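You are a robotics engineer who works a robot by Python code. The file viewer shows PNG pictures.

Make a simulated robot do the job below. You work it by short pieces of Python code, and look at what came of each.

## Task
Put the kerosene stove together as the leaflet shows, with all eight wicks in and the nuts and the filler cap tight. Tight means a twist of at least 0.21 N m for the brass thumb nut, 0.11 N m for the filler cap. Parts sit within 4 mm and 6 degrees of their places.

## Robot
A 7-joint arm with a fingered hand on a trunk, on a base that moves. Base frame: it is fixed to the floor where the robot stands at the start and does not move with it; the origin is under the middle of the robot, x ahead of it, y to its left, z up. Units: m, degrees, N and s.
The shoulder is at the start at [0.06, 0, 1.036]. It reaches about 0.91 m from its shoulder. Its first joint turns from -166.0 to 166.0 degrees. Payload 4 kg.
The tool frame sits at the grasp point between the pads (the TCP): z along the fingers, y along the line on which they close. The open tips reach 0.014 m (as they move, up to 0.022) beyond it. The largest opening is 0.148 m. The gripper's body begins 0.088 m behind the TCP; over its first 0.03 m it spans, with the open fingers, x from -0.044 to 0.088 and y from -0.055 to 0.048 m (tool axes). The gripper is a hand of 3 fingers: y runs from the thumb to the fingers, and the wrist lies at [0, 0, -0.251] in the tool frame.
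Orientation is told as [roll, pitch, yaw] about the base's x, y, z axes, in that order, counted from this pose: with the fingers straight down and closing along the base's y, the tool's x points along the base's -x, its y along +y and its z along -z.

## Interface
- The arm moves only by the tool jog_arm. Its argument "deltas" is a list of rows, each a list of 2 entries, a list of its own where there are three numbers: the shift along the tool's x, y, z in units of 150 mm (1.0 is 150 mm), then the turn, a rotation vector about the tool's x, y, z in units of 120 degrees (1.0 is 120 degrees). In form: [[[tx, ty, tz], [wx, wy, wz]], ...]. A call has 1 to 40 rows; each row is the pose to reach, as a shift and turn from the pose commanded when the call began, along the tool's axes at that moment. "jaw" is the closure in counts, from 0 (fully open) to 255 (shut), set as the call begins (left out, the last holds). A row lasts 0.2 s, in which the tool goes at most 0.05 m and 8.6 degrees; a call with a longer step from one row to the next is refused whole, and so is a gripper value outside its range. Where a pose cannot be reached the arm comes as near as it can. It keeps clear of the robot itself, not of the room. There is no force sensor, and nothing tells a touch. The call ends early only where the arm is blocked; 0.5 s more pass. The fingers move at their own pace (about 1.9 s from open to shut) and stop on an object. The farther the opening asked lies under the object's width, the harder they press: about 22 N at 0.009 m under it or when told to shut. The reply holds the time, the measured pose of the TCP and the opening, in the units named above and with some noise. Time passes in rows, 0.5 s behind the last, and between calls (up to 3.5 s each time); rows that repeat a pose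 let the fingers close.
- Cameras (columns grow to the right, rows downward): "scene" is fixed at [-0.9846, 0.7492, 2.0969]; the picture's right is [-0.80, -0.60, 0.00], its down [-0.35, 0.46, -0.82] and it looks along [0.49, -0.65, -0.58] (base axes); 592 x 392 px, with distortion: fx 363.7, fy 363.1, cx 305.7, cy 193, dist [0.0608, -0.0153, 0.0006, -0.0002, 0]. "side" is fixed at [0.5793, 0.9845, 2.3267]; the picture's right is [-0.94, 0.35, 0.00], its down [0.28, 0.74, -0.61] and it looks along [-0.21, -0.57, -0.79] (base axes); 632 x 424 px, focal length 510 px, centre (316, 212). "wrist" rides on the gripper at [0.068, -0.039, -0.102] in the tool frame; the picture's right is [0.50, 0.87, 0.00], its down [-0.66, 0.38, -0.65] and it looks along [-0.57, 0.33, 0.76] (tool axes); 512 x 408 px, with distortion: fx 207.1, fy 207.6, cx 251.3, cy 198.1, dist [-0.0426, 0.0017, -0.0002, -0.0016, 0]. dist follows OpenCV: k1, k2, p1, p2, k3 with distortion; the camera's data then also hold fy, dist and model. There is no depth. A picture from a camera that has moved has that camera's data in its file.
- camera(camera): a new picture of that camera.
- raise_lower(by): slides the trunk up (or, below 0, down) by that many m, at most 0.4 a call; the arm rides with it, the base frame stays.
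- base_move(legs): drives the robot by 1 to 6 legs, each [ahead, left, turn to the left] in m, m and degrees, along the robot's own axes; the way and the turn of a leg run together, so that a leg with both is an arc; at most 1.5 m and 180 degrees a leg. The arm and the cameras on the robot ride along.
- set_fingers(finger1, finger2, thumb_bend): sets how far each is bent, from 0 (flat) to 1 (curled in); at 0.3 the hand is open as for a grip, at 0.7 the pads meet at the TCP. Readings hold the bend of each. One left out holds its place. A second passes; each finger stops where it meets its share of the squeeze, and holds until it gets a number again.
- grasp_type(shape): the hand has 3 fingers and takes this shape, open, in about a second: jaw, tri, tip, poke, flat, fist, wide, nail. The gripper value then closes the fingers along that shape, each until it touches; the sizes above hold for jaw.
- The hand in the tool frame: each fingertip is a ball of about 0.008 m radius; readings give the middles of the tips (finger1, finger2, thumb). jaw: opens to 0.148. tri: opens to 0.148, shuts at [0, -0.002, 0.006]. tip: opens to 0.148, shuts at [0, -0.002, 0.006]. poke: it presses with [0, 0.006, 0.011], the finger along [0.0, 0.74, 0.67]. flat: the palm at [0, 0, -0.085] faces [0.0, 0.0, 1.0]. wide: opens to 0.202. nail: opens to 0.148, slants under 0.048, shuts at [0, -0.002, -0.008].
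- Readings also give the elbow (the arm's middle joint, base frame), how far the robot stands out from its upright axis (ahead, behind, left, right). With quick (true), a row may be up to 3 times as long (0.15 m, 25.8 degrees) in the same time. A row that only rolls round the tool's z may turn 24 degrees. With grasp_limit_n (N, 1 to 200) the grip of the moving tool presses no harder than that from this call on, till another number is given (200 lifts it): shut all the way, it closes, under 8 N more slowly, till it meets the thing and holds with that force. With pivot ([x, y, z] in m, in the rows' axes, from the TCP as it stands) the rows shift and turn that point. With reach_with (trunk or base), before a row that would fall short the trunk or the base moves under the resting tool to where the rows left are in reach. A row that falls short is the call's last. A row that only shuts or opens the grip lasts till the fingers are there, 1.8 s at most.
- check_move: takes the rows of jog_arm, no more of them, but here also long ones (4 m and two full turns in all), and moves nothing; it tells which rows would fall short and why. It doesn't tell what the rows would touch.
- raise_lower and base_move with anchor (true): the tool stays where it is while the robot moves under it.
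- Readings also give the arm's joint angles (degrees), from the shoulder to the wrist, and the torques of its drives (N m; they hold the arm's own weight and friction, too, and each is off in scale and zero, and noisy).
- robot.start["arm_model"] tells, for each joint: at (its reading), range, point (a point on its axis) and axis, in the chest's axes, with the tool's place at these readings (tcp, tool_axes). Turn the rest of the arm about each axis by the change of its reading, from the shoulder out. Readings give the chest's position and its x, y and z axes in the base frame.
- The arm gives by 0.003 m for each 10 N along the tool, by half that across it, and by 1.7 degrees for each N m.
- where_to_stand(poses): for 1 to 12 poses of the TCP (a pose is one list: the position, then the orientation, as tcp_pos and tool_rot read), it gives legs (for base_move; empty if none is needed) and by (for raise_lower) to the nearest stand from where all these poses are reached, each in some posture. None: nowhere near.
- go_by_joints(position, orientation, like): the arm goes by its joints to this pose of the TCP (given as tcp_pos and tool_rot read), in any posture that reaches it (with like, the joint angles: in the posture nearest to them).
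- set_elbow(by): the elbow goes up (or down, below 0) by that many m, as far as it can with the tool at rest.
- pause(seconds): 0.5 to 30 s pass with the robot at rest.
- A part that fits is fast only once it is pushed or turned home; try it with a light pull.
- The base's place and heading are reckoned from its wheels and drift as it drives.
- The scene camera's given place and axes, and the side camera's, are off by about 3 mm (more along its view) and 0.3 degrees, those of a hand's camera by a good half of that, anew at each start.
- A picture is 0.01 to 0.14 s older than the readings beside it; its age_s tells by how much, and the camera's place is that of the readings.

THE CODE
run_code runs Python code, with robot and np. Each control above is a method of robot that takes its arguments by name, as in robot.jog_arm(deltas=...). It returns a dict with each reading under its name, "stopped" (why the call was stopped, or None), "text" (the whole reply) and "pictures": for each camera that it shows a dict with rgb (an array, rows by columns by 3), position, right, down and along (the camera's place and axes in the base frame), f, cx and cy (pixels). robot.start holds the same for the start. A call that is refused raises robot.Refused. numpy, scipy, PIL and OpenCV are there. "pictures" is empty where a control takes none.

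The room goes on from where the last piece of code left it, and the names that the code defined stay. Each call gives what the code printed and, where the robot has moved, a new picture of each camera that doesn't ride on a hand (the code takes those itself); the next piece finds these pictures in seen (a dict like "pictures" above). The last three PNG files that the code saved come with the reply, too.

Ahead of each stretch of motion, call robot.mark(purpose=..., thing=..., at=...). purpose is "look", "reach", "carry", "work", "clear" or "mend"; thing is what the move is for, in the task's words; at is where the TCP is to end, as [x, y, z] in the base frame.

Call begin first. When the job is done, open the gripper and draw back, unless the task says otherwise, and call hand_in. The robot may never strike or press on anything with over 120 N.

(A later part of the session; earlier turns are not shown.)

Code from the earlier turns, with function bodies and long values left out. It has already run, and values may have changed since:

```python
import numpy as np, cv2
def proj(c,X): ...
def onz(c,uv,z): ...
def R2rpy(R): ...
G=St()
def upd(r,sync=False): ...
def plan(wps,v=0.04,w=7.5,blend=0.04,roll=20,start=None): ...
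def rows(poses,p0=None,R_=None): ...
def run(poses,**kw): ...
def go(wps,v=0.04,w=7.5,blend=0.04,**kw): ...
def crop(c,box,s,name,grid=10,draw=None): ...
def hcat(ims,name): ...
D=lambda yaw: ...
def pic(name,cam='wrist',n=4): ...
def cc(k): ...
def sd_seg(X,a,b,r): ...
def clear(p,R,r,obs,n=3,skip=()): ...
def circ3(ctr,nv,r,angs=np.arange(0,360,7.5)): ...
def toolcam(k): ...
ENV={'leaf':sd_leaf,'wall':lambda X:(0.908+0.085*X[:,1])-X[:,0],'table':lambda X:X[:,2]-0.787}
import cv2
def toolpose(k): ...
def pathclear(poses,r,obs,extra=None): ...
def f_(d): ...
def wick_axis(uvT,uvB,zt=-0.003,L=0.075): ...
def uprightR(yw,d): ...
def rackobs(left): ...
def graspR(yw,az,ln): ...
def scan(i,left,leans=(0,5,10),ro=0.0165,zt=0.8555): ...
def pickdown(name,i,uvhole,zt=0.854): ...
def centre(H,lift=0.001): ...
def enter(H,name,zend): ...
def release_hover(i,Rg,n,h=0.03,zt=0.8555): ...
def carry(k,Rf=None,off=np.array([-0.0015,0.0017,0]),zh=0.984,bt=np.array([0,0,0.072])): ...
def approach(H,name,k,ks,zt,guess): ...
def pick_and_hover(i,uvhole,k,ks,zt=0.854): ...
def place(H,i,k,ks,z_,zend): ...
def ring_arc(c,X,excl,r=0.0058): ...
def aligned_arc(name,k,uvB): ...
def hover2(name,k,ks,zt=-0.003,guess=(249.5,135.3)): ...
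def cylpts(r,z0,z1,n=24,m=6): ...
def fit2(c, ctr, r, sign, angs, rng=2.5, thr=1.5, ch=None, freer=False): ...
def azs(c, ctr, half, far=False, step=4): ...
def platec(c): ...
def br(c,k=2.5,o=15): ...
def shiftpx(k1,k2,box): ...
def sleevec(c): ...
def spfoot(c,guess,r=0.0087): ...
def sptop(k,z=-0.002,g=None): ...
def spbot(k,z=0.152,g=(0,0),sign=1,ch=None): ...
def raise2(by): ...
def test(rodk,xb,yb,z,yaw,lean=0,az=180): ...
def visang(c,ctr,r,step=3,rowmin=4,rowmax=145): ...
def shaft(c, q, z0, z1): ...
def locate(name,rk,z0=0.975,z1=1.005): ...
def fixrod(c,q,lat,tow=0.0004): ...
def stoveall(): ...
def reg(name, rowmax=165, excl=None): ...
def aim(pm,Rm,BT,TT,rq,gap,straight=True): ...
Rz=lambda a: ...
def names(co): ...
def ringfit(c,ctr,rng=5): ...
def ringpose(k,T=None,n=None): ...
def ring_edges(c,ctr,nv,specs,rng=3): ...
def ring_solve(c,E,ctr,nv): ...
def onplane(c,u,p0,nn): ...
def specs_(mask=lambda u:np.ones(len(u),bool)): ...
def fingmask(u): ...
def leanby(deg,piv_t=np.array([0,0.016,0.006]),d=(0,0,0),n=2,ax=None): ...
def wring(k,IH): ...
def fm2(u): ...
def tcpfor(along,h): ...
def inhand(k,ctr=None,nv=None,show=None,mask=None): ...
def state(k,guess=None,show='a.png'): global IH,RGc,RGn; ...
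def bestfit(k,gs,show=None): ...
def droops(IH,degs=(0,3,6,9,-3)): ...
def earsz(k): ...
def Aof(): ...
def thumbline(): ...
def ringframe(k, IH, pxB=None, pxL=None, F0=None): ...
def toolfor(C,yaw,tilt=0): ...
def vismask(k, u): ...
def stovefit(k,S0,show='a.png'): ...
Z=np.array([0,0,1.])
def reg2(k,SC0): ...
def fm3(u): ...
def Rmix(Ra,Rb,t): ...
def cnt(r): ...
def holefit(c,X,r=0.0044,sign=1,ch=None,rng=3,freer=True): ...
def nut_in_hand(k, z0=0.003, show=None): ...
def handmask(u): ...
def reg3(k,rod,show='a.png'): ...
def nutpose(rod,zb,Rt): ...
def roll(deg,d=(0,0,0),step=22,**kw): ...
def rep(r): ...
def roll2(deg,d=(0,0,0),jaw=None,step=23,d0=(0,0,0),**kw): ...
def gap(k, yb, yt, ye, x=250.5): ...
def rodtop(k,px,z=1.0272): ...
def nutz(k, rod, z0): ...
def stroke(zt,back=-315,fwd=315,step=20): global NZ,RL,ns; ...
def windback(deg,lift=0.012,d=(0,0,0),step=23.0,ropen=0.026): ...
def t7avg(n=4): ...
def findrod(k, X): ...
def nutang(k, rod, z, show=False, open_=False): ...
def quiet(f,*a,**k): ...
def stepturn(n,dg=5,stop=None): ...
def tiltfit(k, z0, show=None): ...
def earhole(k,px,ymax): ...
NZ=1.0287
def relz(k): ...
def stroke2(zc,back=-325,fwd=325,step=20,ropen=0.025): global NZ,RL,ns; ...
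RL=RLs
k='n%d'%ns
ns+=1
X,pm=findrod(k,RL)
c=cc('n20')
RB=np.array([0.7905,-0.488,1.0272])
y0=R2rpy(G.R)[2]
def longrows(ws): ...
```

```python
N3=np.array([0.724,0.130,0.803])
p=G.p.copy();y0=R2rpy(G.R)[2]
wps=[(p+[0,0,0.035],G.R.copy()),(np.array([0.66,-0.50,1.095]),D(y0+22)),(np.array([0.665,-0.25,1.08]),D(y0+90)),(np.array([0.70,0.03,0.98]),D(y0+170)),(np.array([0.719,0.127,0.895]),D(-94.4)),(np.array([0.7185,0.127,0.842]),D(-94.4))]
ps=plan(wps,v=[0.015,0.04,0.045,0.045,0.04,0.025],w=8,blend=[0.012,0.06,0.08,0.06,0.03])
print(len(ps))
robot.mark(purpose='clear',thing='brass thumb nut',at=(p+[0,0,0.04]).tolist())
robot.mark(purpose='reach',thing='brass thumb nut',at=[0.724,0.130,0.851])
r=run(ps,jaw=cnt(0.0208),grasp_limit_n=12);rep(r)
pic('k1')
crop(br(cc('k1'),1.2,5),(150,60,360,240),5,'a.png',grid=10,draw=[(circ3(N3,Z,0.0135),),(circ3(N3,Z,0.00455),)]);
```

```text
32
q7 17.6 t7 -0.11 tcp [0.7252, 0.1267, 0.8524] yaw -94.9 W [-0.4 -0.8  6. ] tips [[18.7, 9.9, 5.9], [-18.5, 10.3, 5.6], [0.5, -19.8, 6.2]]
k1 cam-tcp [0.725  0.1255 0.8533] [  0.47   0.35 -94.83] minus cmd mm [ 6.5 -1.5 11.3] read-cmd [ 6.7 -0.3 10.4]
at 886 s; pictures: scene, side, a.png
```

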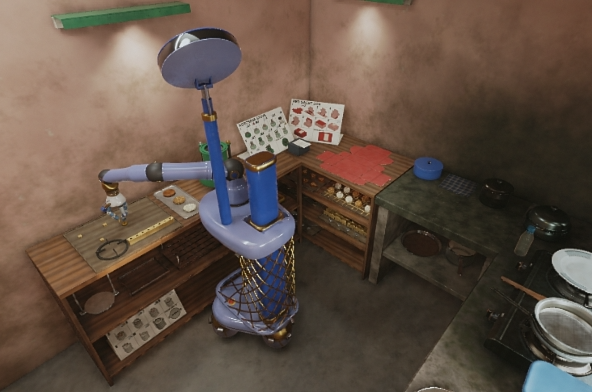

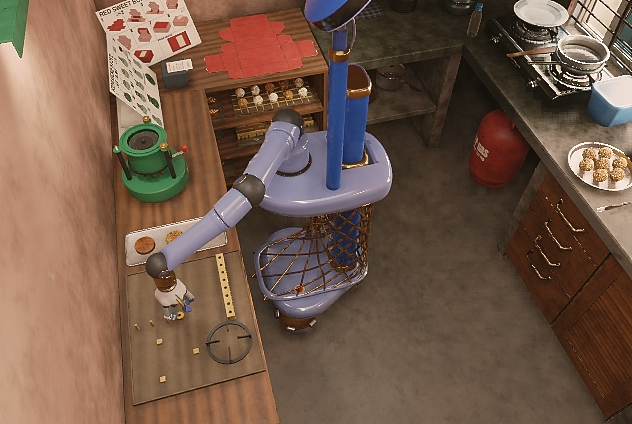

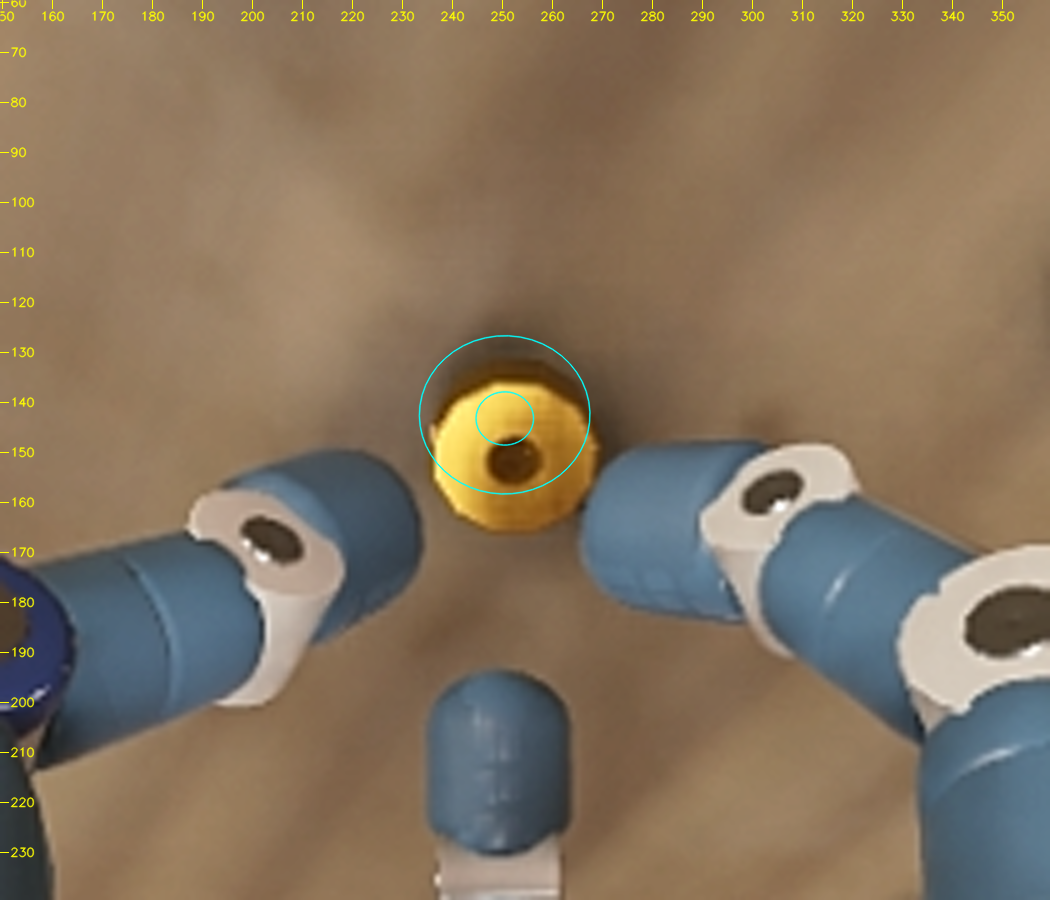

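```python
c=cc('k1');pm,Rm=toolpose('k1')
X=onz(c,(252.4,151.8),0.803);s=fit2(c,X,0.00455,1,np.arange(0,360,10.),rng=2,thr=3,freer=True);s2=fit2(c,s[0],0.0133,0,np.arange(0,360,5.),rng=1.5,thr=3,freer=True);print(s[:4],s2[:4],pm)
N3=s[0].copy()
sh=N3-np.array([0.724,0.132,0.803])
pegs={'peg%d'%i:(lambda q:lambda X:sd_seg(X,[q[0],q[1],0.789],[q[0],q[1],0.826],0.004))(np.array(q)+sh[:2]) for i,q in enumerate(((0.768,0.127),(0.815,0.122)))}
print(clear(np.r_[N3[:2],0.8045],D(-94.8),0.026,pegs))
crop(br(c,1.2,5),(250,100,512,330),4,'a.png',grid=10,draw=[(np.array([[0.768+sh[0],0.127+sh[1],0.789],[0.768+sh[0],0.127+sh[1],0.824]]),),(np.array([[0.815+sh[0],0.122+sh[1],0.789],[0.815+sh[0],0.122+sh[1],0.824]]),)]);
print(onz(seen['side'],(153.5,326),0.789),onz(seen['side'],(138,329),0.789))
```

```text
(array([0.7285, 0.1238, 0.803 ]), np.float64(0.004461704626823239), 36, np.float64(0.09)) (array([0.7285, 0.124 , 0.803 ]), np.float64(0.013195880936414913), 72, np.float64(0.11)) [0.7251 0.1261 0.8529]
[(25.6, 'peg0', 'f2-d'), (63.9, 'peg1', 'f2-m')]
[0.8229 0.1223 0.789 ] [0.8718 0.1153 0.789 ]
at 886 s; pictures: a.png
```

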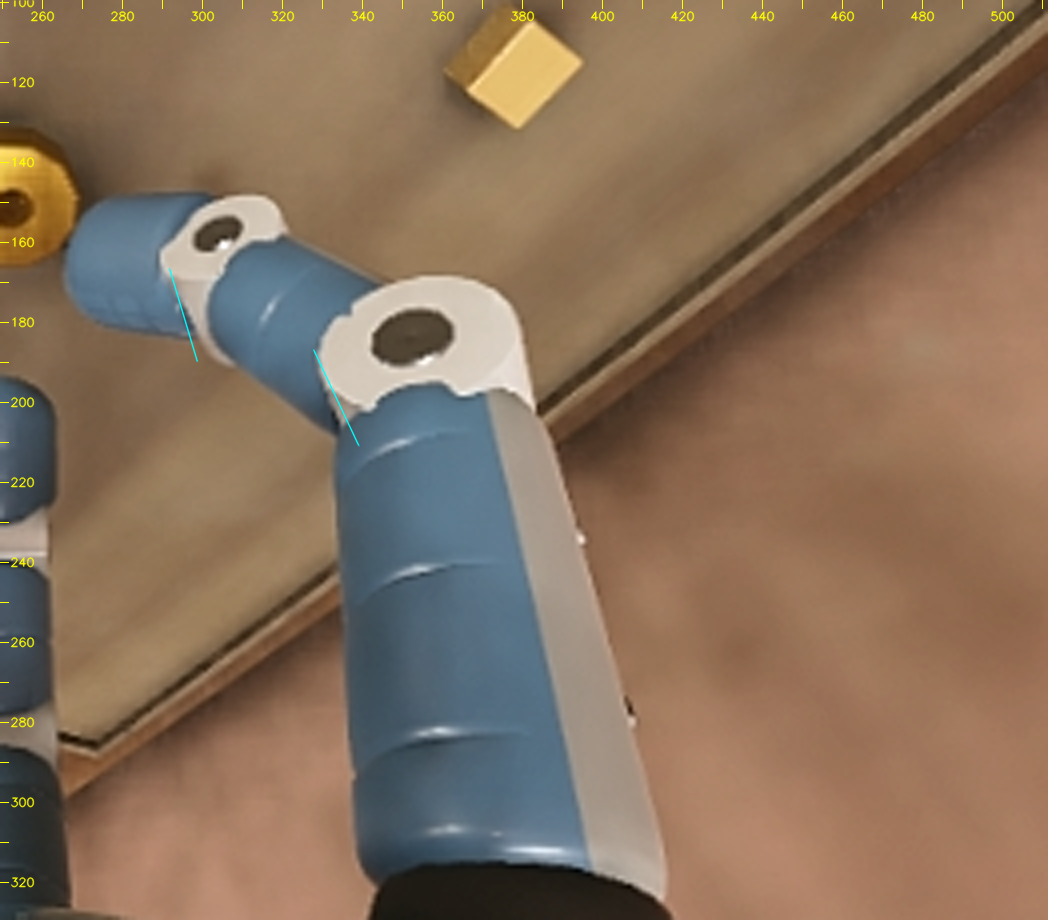

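```python
tg=np.array([0.7287,0.1232,0.8045]);dv=tg-pm
robot.mark(purpose='reach',thing='brass thumb nut',at=tg.tolist())
r=go([(G.p+dv*[1,1,0.45],G.R),(G.p+dv-[0,0,0.0003],G.R)],v=[0.015,0.012],blend=0.005,jaw=cnt(0.026));rep(r)
pic('k2');c=cc('k2');pm,Rm=toolpose('k2');x,nv=tiltfit('k2',pm[2]-0.803)
h=nut_in_hand('k2',z0=pm[2]-0.803,show='a.png')
```

```text
q7 18.1 t7 -0.11 tcp [0.729, 0.1236, 0.8051] yaw -94.9 W [-0.4 -1.   5.8] tips [[22.4, 12.6, 5.6], [-22.7, 13.3, 5.4], [-0.1, -26.0, 5.6]]
k2 cam-tcp [0.7284 0.1244 0.8049] [  0.42   0.36 -94.9 ] minus cmd mm [ 6.3  0.3 11.5] read-cmd [ 6.9 -0.5 11.8]
k2 top [-0.0004 -0.0001  0.0018] tilt [-3.4  0.3] bottom [-0.0003  0.0008  0.0158] 55 40 18
k2 hole at z0 [-0.0005 -0.0001  0.002 ] r 0.00444 px [249.6 184.2]
at 887 s; pictures: scene, side, a.png
```

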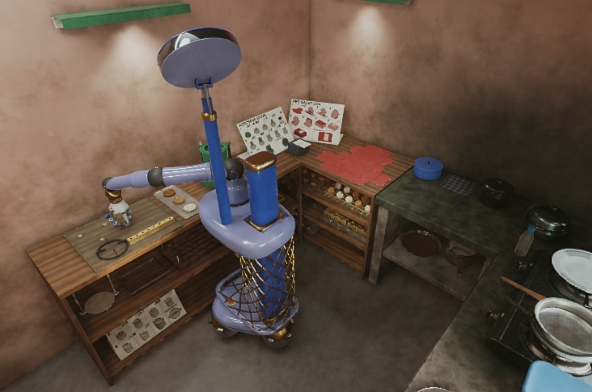

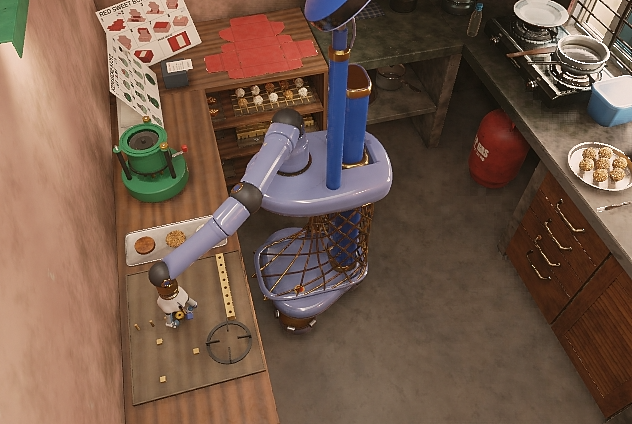

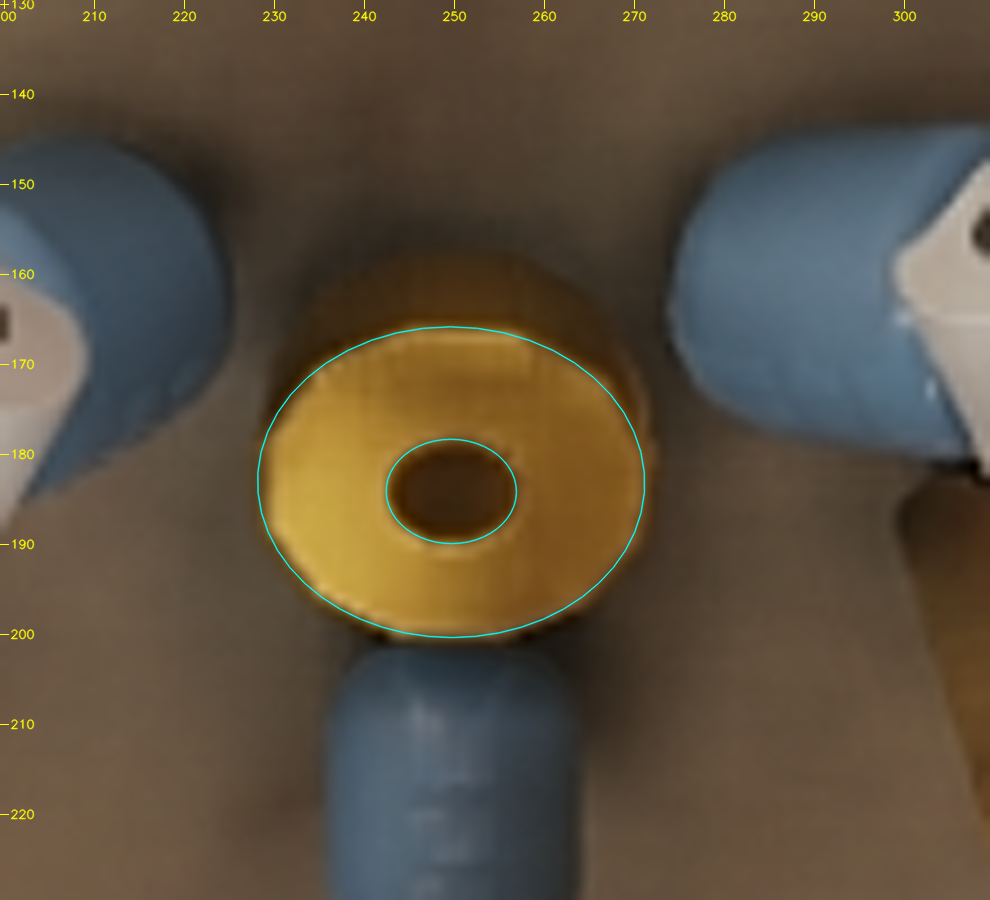

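```python
r=run([(G.p+[0,0,-0.0006],G.R.copy())]*2,jaw=250);rep(r)
pic('k3');x,nv=tiltfit('k3',0.0015)
rr=np.linalg.norm(np.array(r['fingertips'])[:,:2],axis=1)
p=G.p.copy()
wps=[(p+[-0.002,0,0.075],G.R.copy()),(np.array([0.70,-0.03,1.02]),D(-62)),(np.array([0.745,-0.33,1.095]),D(0)),(np.array([0.7895,-0.4875,1.08]),D(25)),(np.array([0.7905,-0.4875,1.050]),D(25))]
ps=plan(wps,v=[0.02,0.045,0.045,0.035,0.015],w=8,blend=[0.03,0.08,0.08,0.02])
t=robot.check_move(deltas=rows(ps[:40]))['text'];print(len(ps),t[:200]);print(pathclear(ps,0.0185,{'wall':ENV['wall']}))
if rr.min()>0.016 and abs(np.degrees(x[3:])).max()<6 and t.startswith('every'):
    robot.mark(purpose='carry',thing='brass thumb nut',at=[0.7905,-0.488,1.06])
    r=run(ps);rep(r);pic('k4');x,nv=tiltfit('k4',0.001);o=reg3('k4','rodB')
    crop(br(cc('k4'),1.3,5),(0,0,512,408),2.5,'b.png',grid=20)
```

```text
q7 18.1 t7 -0.11 tcp [0.7289, 0.125, 0.8038] yaw -94.9 W [-0.3 -1.3  6.7] tips [[16.4, 9.0, 5.2], [-15.6, 9.3, 6.0], [0.1, -19.3, 5.2]]
k3 cam-tcp [0.728  0.1249 0.8045] [  0.56   0.41 -94.87] minus cmd mm [ 5.8  0.8 11.8] read-cmd [ 6.8  0.9 11.1]
k3 top [-0.0015 -0.0005  0.0011] tilt [-4.9  0.4] bottom [-0.0014  0.0007  0.0151] 55 40 23
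24 every row is in reach
fingertips at the last pose, as now bent (base frame): [[0.771, -0.487, 1.054], [0.8, -0.474, 1.054], [0.797, -0.506, 1.054]]
(30.9, 'wall', 'body', array([ 0.79 , -0.488,  1.05 ]))
q7 -151.5 t7 -0.07 tcp [0.7879, -0.4894, 1.0597] yaw 24.2 W [-0.7  0.2  4.7] tips [[14.8, 10.8, 5.1], [-17.5, 10.7, 6.0], [0.4, -16.9, 4.8]]
k4 cam-tcp [ 0.788  -0.4901  1.0599] [-0.22 -0.79 24.28] minus cmd mm [-2.5 -2.6  9.9] read-cmd [-2.6 -1.9  9.7]
k4 top [-0.0017  0.0017  0.0037] tilt [0.4 2. ] bottom [-0.0013  0.0016  0.0177] 55 40 17
  sleeve->stove [ 0.6952 -0.5084] (111, np.float64(0.07)) dz -0.9
  ring inner [ 0.6947 -0.5086] (110, np.float64(0.18))
  ear [ 0.7899 -0.488 ] (19, np.float64(0.19))
  rod by ring [ 0.7904 -0.4892  1.0272] tcp [ 0.7879 -0.4897  1.0589] [-0.16 -0.8  24.24]
at 894 s; pictures: scene, side, a.png, b.png
```

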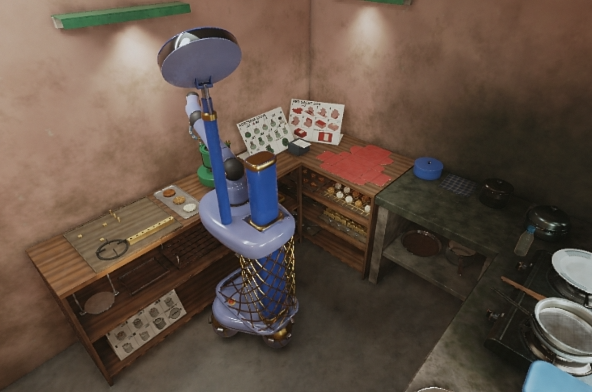

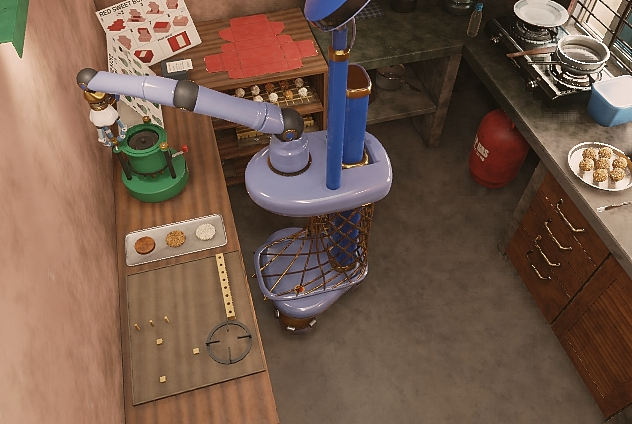

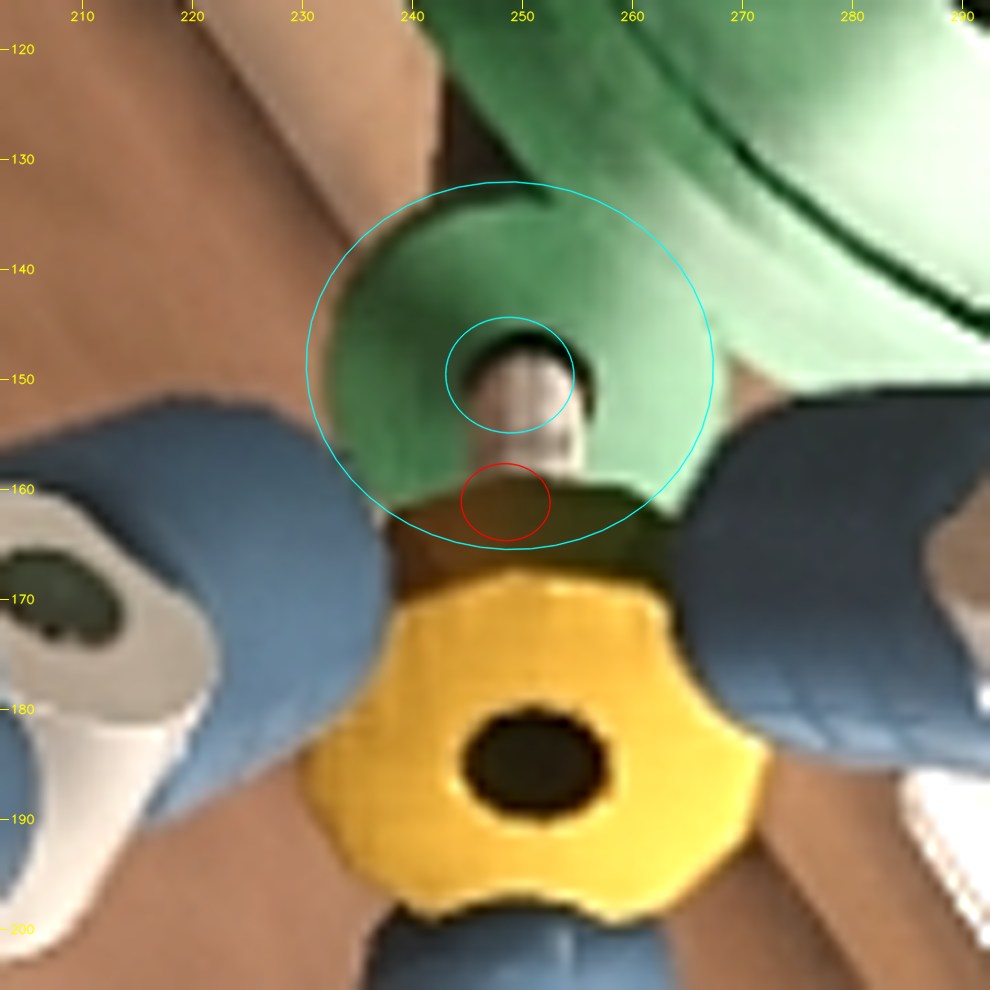

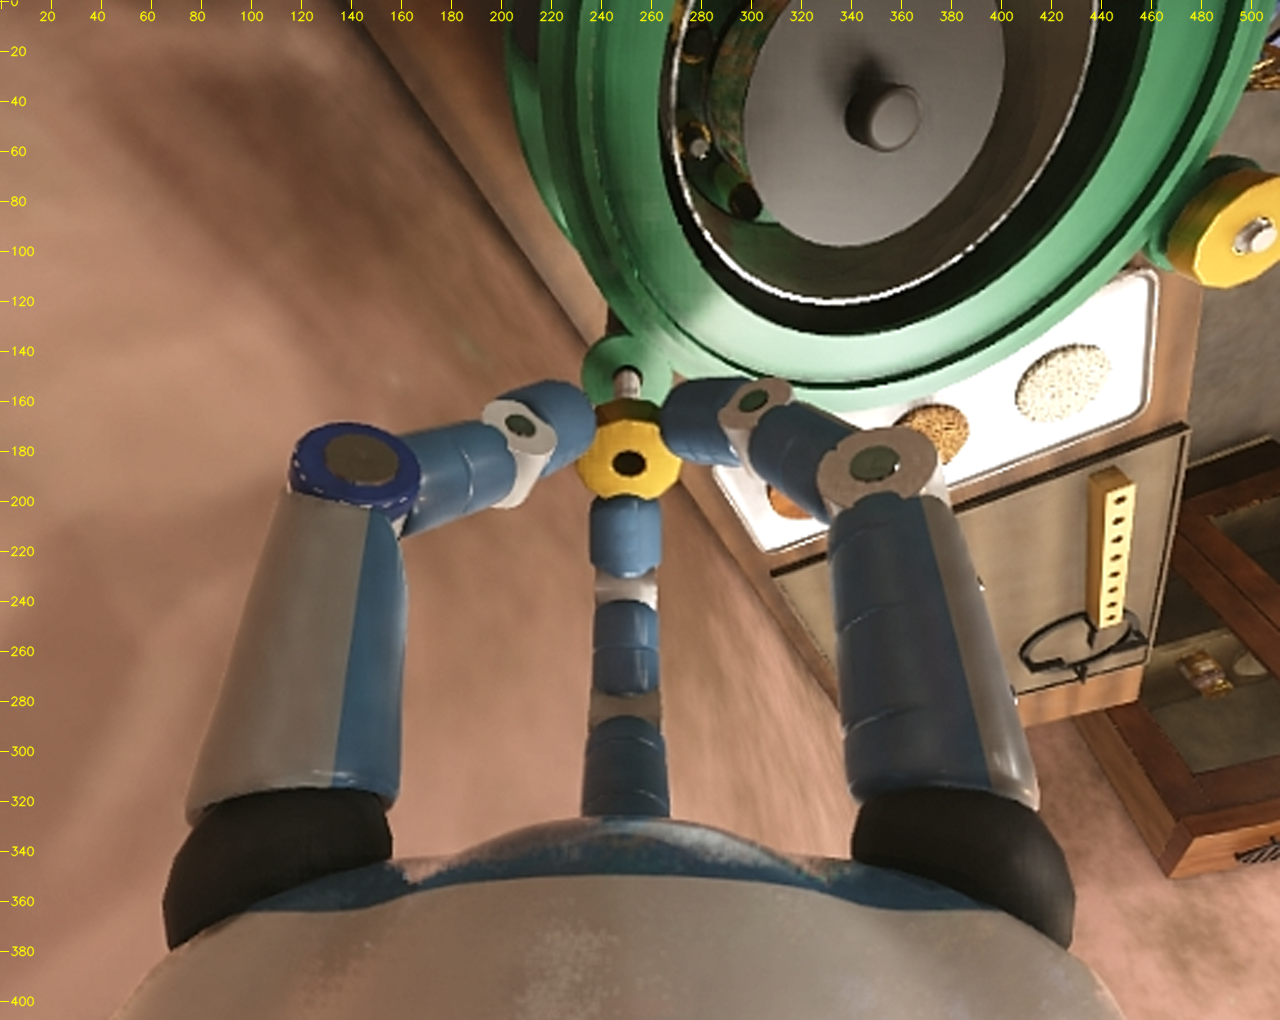

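```python
NB=np.array([-0.0011,0.0016,0.0173])
X,nb=earhole('k4',(250.6,151),152)
c=cc('k4');Y=c['rgb'].astype(float).mean(2)
P=[]
for yy in (20,40,60,80,100,120,130):
    x0=int(140+(yy-5)*(233-140)/(138-5));xs=np.arange(x0-8,x0+9);k_=xs[np.argmin(cv2.GaussianBlur(Y,(0,0),0.8)[yy,xs])];P.append(onz(c,(k_,yy),0.785));print(yy,k_,P[-1].round(4))
P=np.array(P);a=np.polyfit(P[:,1],P[:,0],1);print(a,np.polyval(a,-0.488))
crop(br(c,1.3,5),(120,0,260,150),7,'a.png',grid=10);
```

```text
k4 by px [ 0.7902 -0.487   1.0096] hole [ 0.7903 -0.4868  1.0096] (50, np.float64(0.11)) px [250.7 151.3] nut bottom [ 0.7885 -0.4878  1.0425] rod-nut [1.8 1. ] [1.7 0.8]
20 151 [ 0.8565 -0.6391  0.785 ]
40 165 [ 0.8591 -0.6114  0.785 ]
60 179 [ 0.8618 -0.5813  0.785 ]
80 193 [ 0.8646 -0.5483  0.785 ]
100 207 [ 0.8678 -0.5119  0.785 ]
120 221 [ 0.8712 -0.4713  0.785 ]
130 228 [ 0.8731 -0.4491  0.785 ]
[0.0869 0.9122] 0.869780157163551
at 894 s; pictures: a.png
```

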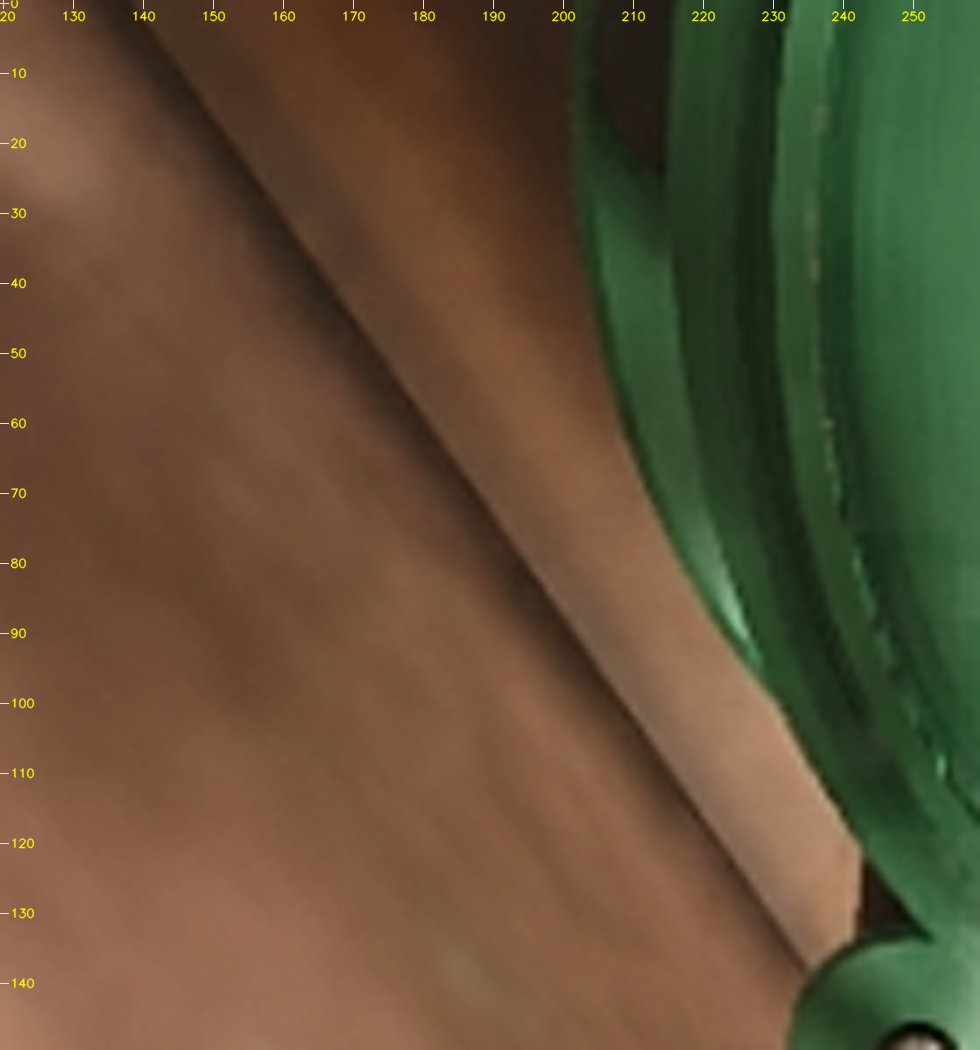

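```python
pm,Rm=toolpose('k4');RB=np.array([0.7900,-0.4873,1.0272])
Rt=G.R@(Rm.T@D(24.2))
tg=nutpose(RB,1.0297,D(24.2));dv=tg-pm;print(tg,dv)
robot.mark(purpose='carry',thing='brass thumb nut',at=tg.tolist())
r=run([(G.p+dv*[1,1,0.5],Rt),(G.p+dv,Rt)]);rep(r);pic('k5');x,nv=tiltfit('k5',0.003);c=cc('k5')
u=proj(c,np.r_[RB[:2],1.0096])[0];print(u)
X,nb=earhole('k5',u,158.5)
crop(br(c,1.3,5),(210,120,290,205),11,'a.png',grid=10,draw=[(circ3(X,Z,0.0047),)]);
```

```text
[ 0.7897 -0.4892  1.047 ] [ 0.0017  0.0005 -0.0128]
q7 -150.9 t7 -0.11 tcp [0.7906, -0.4891, 1.0473] yaw 24.2 W [-0.5  0.1  4.9] tips [[15.5, 9.6, 4.9], [-17.1, 10.0, 5.5], [-0.1, -18.0, 5.1]]
k5 cam-tcp [ 0.7911 -0.4889  1.0456] [ 0.14 -0.17 24.25] minus cmd mm [-1.1 -1.9  8.4] read-cmd [-1.6 -2.1 10.1]
k5 top [-0.0009  0.0012  0.0032] tilt [0.7 0.3] bottom [-0.0008  0.001   0.0172] 55 40 18
[252.437 156.658]
k5 by px [ 0.79   -0.4873  1.0096] hole [ 0.7905 -0.4869  1.0096] (52, np.float64(0.15)) px [252.2 157.4] nut bottom [ 0.7912 -0.487   1.0292] rod-nut [-0.7  0.1] [-1.2 -0.3]
at 894 s; pictures: scene, side, a.png
```

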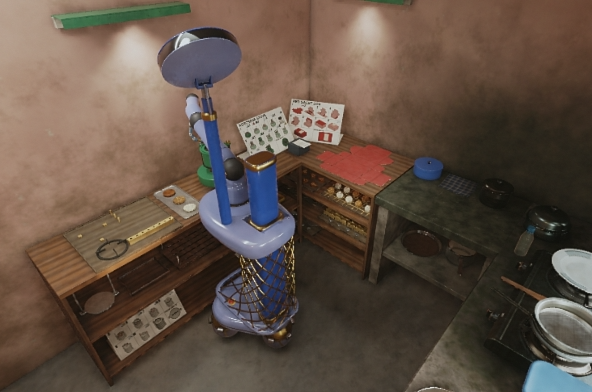

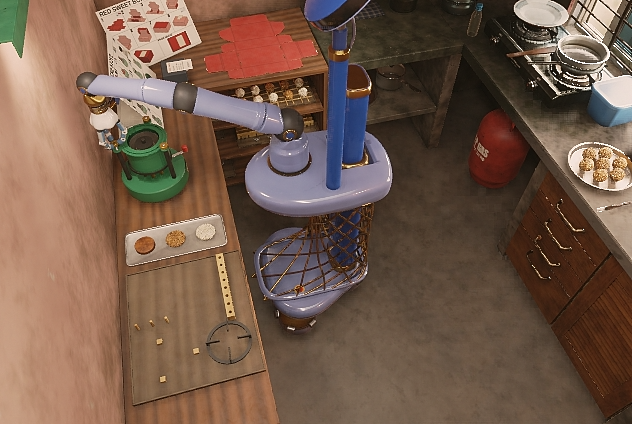

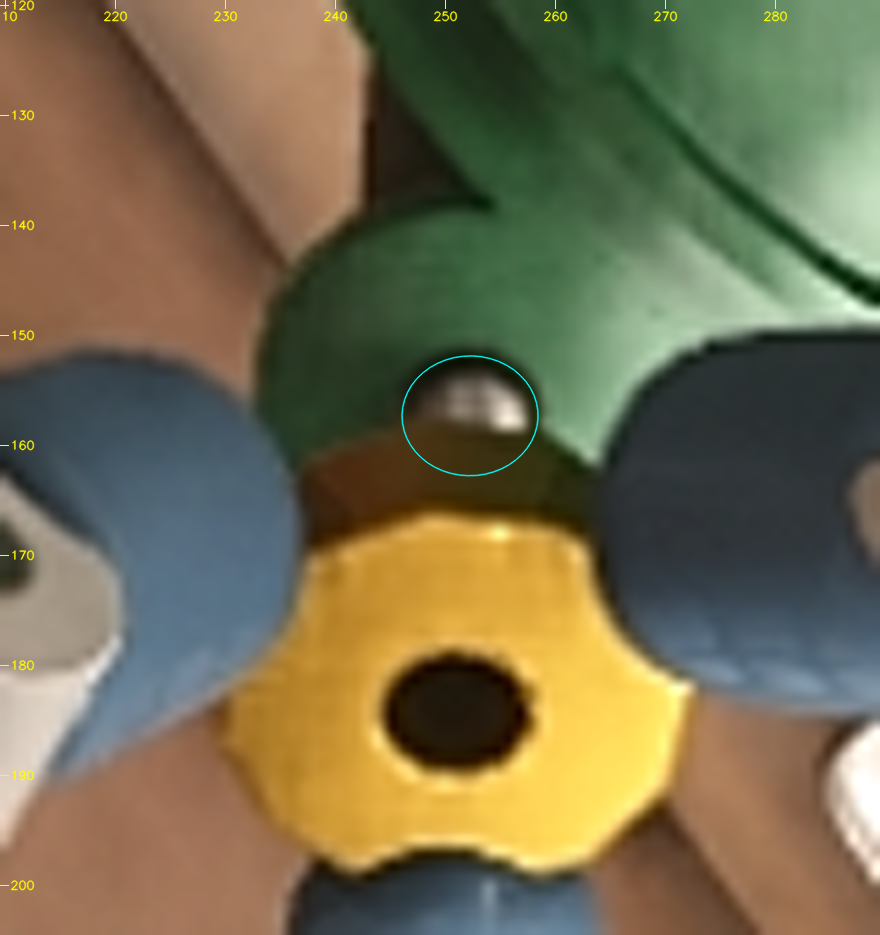

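```python
robot.mark(purpose='carry',thing='brass thumb nut',at=[0.790,-0.4885,1.031])
r=run([(G.p+[-0.0006,0.0005,-0.001],G.R.copy())]+[(G.p+[-0.0006,0.0005,-0.001-0.0035*i],G.R.copy()) for i in (1,2)]);rep(r);dz=r['tcp_pos'][2]-G.p[2];print(dz)
pic('k6');x,nv=tiltfit('k6',0.003)
if dz<0.0118 and abs(np.degrees(x[3:])).max()<5:
    r=run([(G.p+[0,0,-0.003*i],G.R.copy()) for i in (1,2,3)]);rep(r);pic('k7');x,nv=tiltfit('k7',0.002)
hcat([crop(br(toolcam(k),1.2,0),(225,130,280,205),11,None,grid=10) for k in ('k5','k6','k7') if k in G.pics],'b.png')
```

```text
q7 -151.3 t7 -0.03 tcp [0.7907, -0.4881, 1.0384] yaw 24.3 W [-0.4  0.3  5. ] tips [[15.5, 9.6, 4.9], [-17.1, 10.0, 5.5], [-0.1, -18.0, 5.1]]
0.009203589952635483
k6 cam-tcp [ 0.7898 -0.4862  1.0391] [ 0.2  -0.21 24.18] minus cmd mm [-1.8  0.3  9.9] read-cmd [-0.9 -1.6  9.2]
k6 top [-0.0009  0.0012  0.0031] tilt [0.5 0.7] bottom [-0.0007  0.0011  0.0171] 55 40 25
q7 -152.2 t7 -0.12 tcp [0.7904, -0.4883, 1.0318] yaw 24.3 W [-1.3  0.5  0.8] tips [[15.5, 9.6, 4.9], [-17.1, 10.0, 5.5], [-0.1, -18.0, 5.1]]
k7 cam-tcp [ 0.7897 -0.4883  1.0313] [ 0.06 -0.17 24.27] minus cmd mm [-1.9 -1.8 11.1] read-cmd [-1.2 -1.8 11.6]
k7 top [-0.0013  0.0013  0.0027] tilt [-0.7  0.2] bottom [-0.0012  0.0014  0.0167] 55 40 24
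at 897 s; pictures: scene, side, b.png
```

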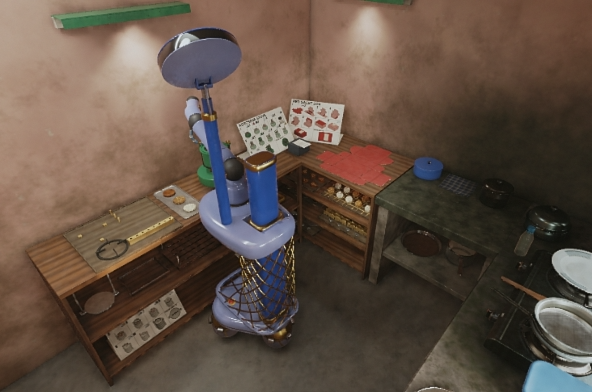

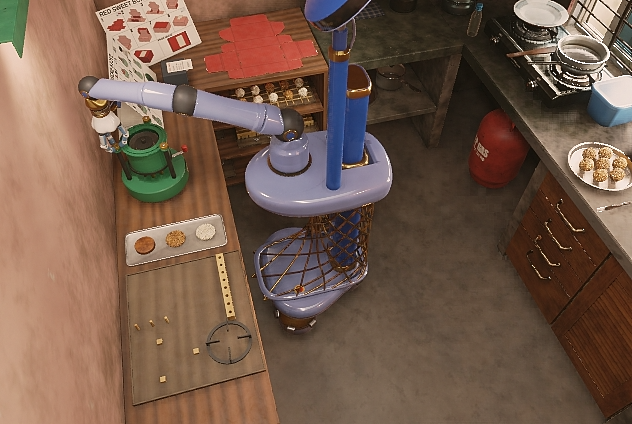

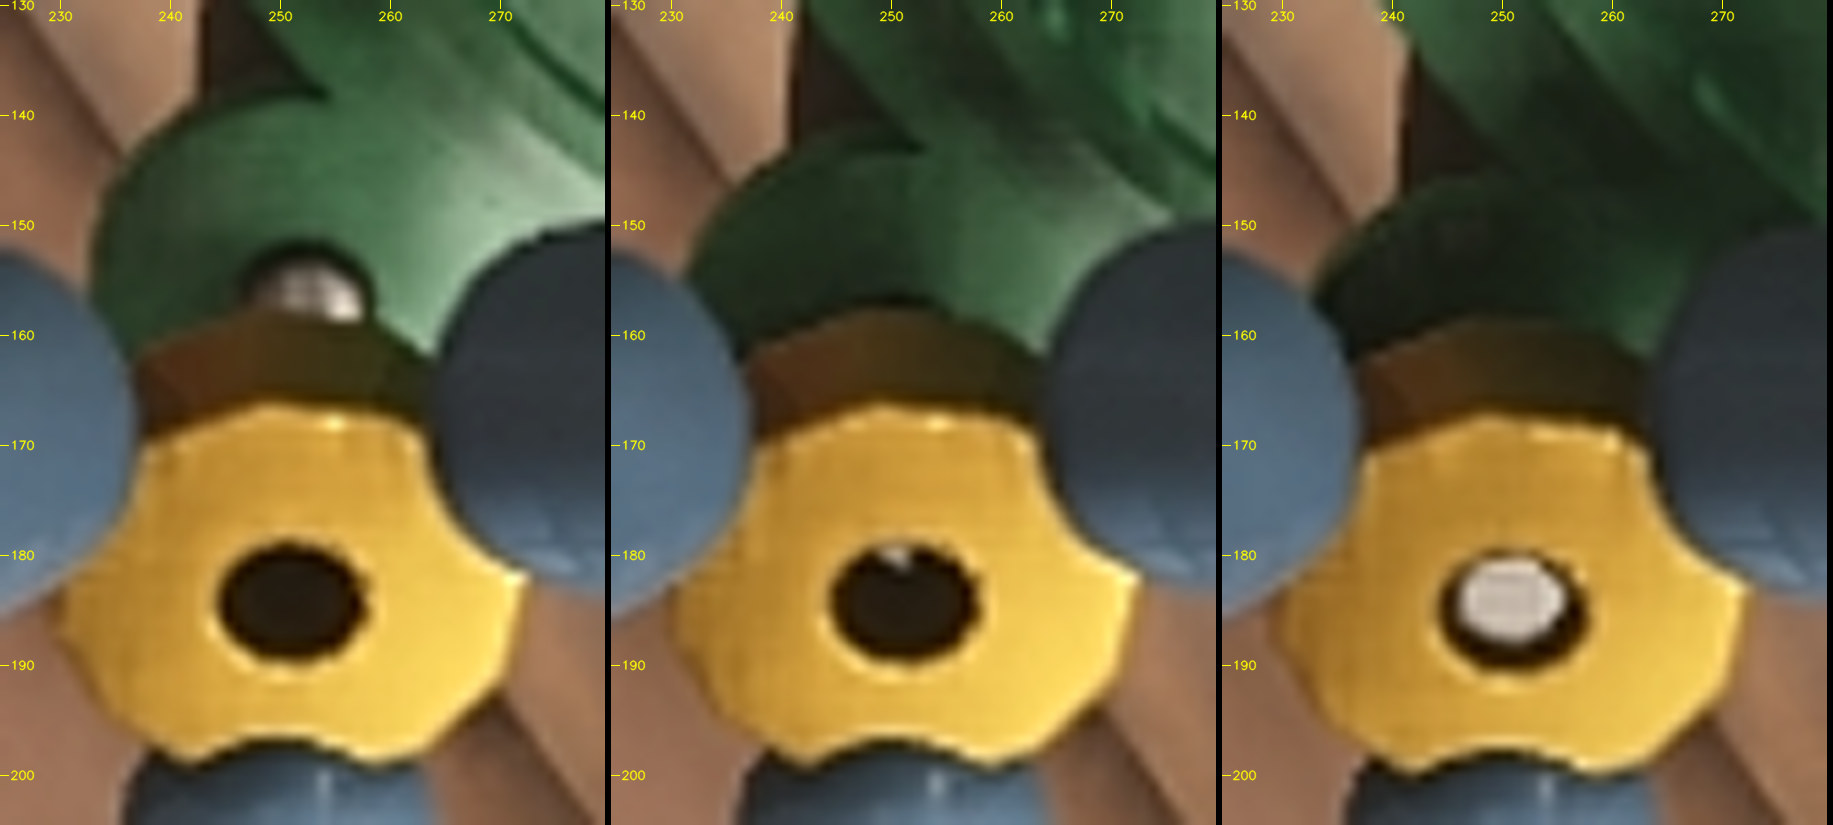

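```python
robot.mark(purpose='work',thing='brass thumb nut',at=[0.790,-0.4875,1.030])
e=np.array([-0.0009,0.001,0]);deg=185;n=10
p0_,R_=G.p.copy(),G.R.copy()
rw=[[(((np.eye(3)-Rz(deg*i/n))@e)/0.15).tolist(),[0,0,deg*i/n/120]] for i in range(1,n+1)]
print(robot.check_move(deltas=rw)['text'][:100])
r=robot.jog_arm(deltas=rw);upd(r);G.p=p0_+R_@((np.eye(3)-Rz(deg))@e);G.R=R_@Rz(deg);print(r['stopped']);rep(r)
k='n%d'%ns;ns+=1;pic(k);RL=np.array([0.7902,-0.4872,1.0272]);X,pm=findrod(k,RL);print(relz(k))
crop(br(cc(k),1.3,5),(0,0,512,408),2,'a.png',grid=20)
hcat([crop(br(toolcam(q),1.2,0),(215,130,290,215),9,None,grid=10) for q in ('k7',k)],'b.png')
```

```text
every row is in reach
fingertips at the last pose, as now bent (base frame): [[0.809, -0.488, 1.025]
None
q7 26.9 t7 -0.1 tcp [0.7916, -0.4845, 1.0323] yaw -160.1 W [-3.4 -1.3  3.2] tips [[16.3, 10.2, 5.2], [-17.1, 10.0, 5.5], [0.3, -16.9, 4.8]]
n45 cam-tcp [ 0.7902 -0.4844  1.031 ] [  -0.04   -0.23 -160.25] minus cmd mm [-2.3 -0.4 10.8] read-cmd [-0.9 -0.5 12.1]
n45 rod [ 0.7896 -0.4871] res 0.07 score 6.7 px [251.3 185. ] tcp z 1.0316 rod-tcp [-1.3 -2.6]
-0.2
at 899 s; pictures: scene, side, a.png, b.png
```

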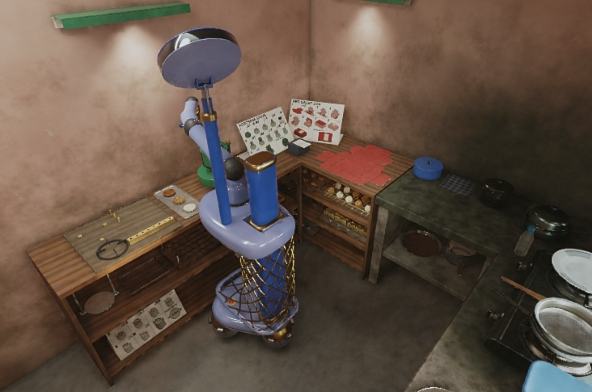

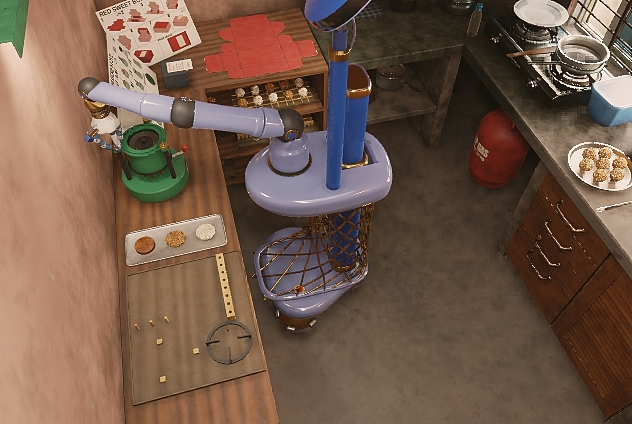

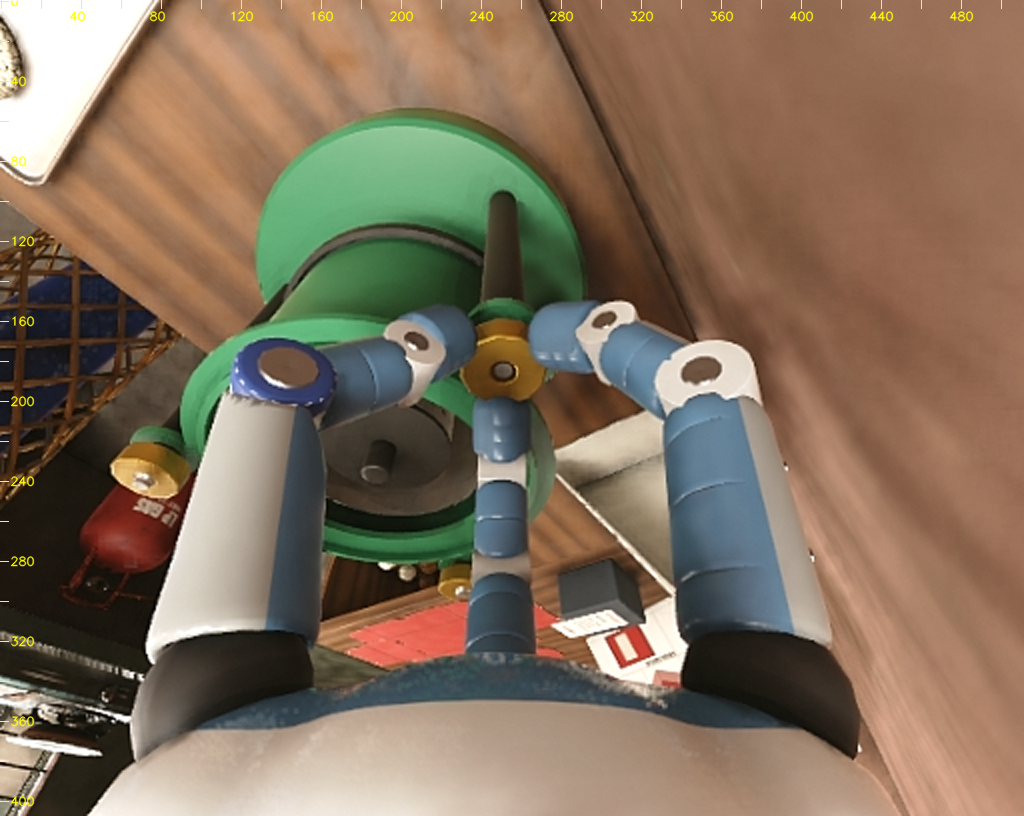

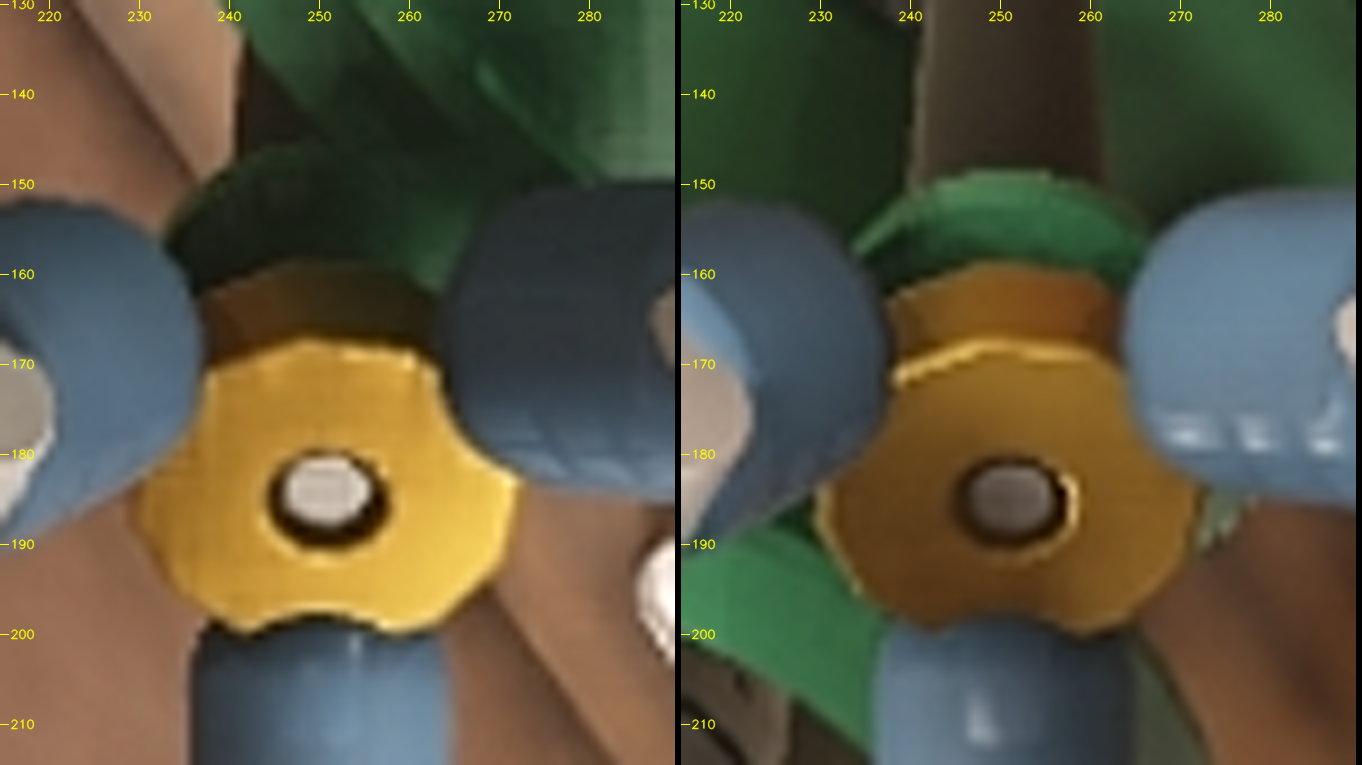

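```python
def stroke3(zc,back,fwd,dxy=(0,0),step=20,ropen=0.025):
    global RL,NZ,ns
    r=windback(back,d=(dxy[0],dxy[1],zc-G.p[2]),ropen=ropen);rep(r);k='n%d'%ns;ns+=1;pic(k);X,pm=findrod(k,RL);dv=X-pm;print('rod above nut',relz(k))
    if np.linalg.norm(dv[:2])>0.003 or r['stopped']: print('off centre');return False
    RL=X
    r=roll2(fwd,d0=(0.5*dv[0],0.5*dv[1],0),d=(0,0,-0.001*fwd/360),jaw=250,step=step);rep(r);k2='n%d'%ns;ns+=1;pic(k2);X2,pm2=findrod(k2,RL);print('rod above nut',relz(k2))
    hcat([crop(br(toolcam(q),1.2,0),(215,140,285,215),9,None,grid=10) for q in (k,k2)],'s%d.png'%ns)
    rr=np.linalg.norm(np.array(r['fingertips'])[:,:2],axis=1)
    return rr.min()>0.0155 and r['joint torques'][6]<0.03 and r['joint torques'][6]>-0.17 and not r['stopped'] and np.linalg.norm((X2-X)[:2])<0.003
ok=stroke3(1.0197,-193,193,dxy=(-0.0008,-0.0016));print(ok)
if ok: print(stroke3(1.0197,-193,193))
```

```text
q7 -159.5 t7 -0.04 tcp [0.7908, -0.4856, 1.029] yaw 32.7 W [-0.3  0.3  3.9] tips [[21.3, 12.4, 5.6], [-21.5, 12.4, 6.1], [-0.3, -25.0, 6.4]]
n46 cam-tcp [ 0.79   -0.4872  1.0288] [ 0.26  0.27 32.57] minus cmd mm [-1.7 -1.7  9.1] read-cmd [-0.9 -0.   9.3]
n46 rod [ 0.7913 -0.4865] res 0.07 score 11.9 px [249.  184.5] tcp z 1.0289 rod-tcp [ 0.8 -0.1]
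rod above nut -0.9
q7 27.1 t7 -0.03 tcp [0.7909, -0.4849, 1.0278] yaw -160.9 W [ 0.3 -3.7  6.8] tips [[14.8, 8.1, 4.2], [-15.0, 6.6, 4.2], [0.1, -17.1, 4.5]]
n47 cam-tcp [ 0.7903 -0.4856  1.0275] [  -0.08   -0.02 -160.88] minus cmd mm [-1.9 -0.1  8.3] read-cmd [-1.2  0.7  8.6]
n47 rod [ 0.7902 -0.4858] res 0.07 score 7.5 px [250.3 186.1] tcp z 1.0276 rod-tcp [-0.3 -0.5]
rod above nut 0.3
True
q7 -160.2 t7 -0.09 tcp [0.7901, -0.4883, 1.0304] yaw 32.5 W [-0.7  0.1  4. ] tips [[22.5, 13.2, 5.4], [-22.1, 12.8, 6.1], [0.3, -24.9, 5.9]]
n48 cam-tcp [ 0.7914 -0.4875  1.0292] [ 0.18  0.13 32.54] minus cmd mm [-0.8 -2.   9.5] read-cmd [-2.  -2.7 10.7]
n48 rod [ 0.7922 -0.4856] res 0.07 score 11.7 px [249.8 186.6] tcp z 1.0298 rod-tcp [1.5 2.3]
rod above nut 0.0
q7 27.2 t7 -0.12 tcp [0.7909, -0.4856, 1.0282] yaw -160.6 W [-0.5  0.6  5.5] tips [[15.3, 8.5, 6.0], [-16.6, 9.0, 4.1], [0.4, -17.9, 4.9]]
n49 cam-tcp [ 0.79   -0.4858  1.0281] [  -0.35   -0.04 -160.54] minus cmd mm [-2.9 -1.3  8.9] read-cmd [-2.  -1.2  9. ]
n49 rod [ 0.7889 -0.4865] res 0.07 score 7.1 px [249.2 186.9] tcp z 1.0282 rod-tcp [-1.5 -0.8]
rod above nut 1.1
False
at 913 s; pictures: scene, side, s48.png, s50.png
```

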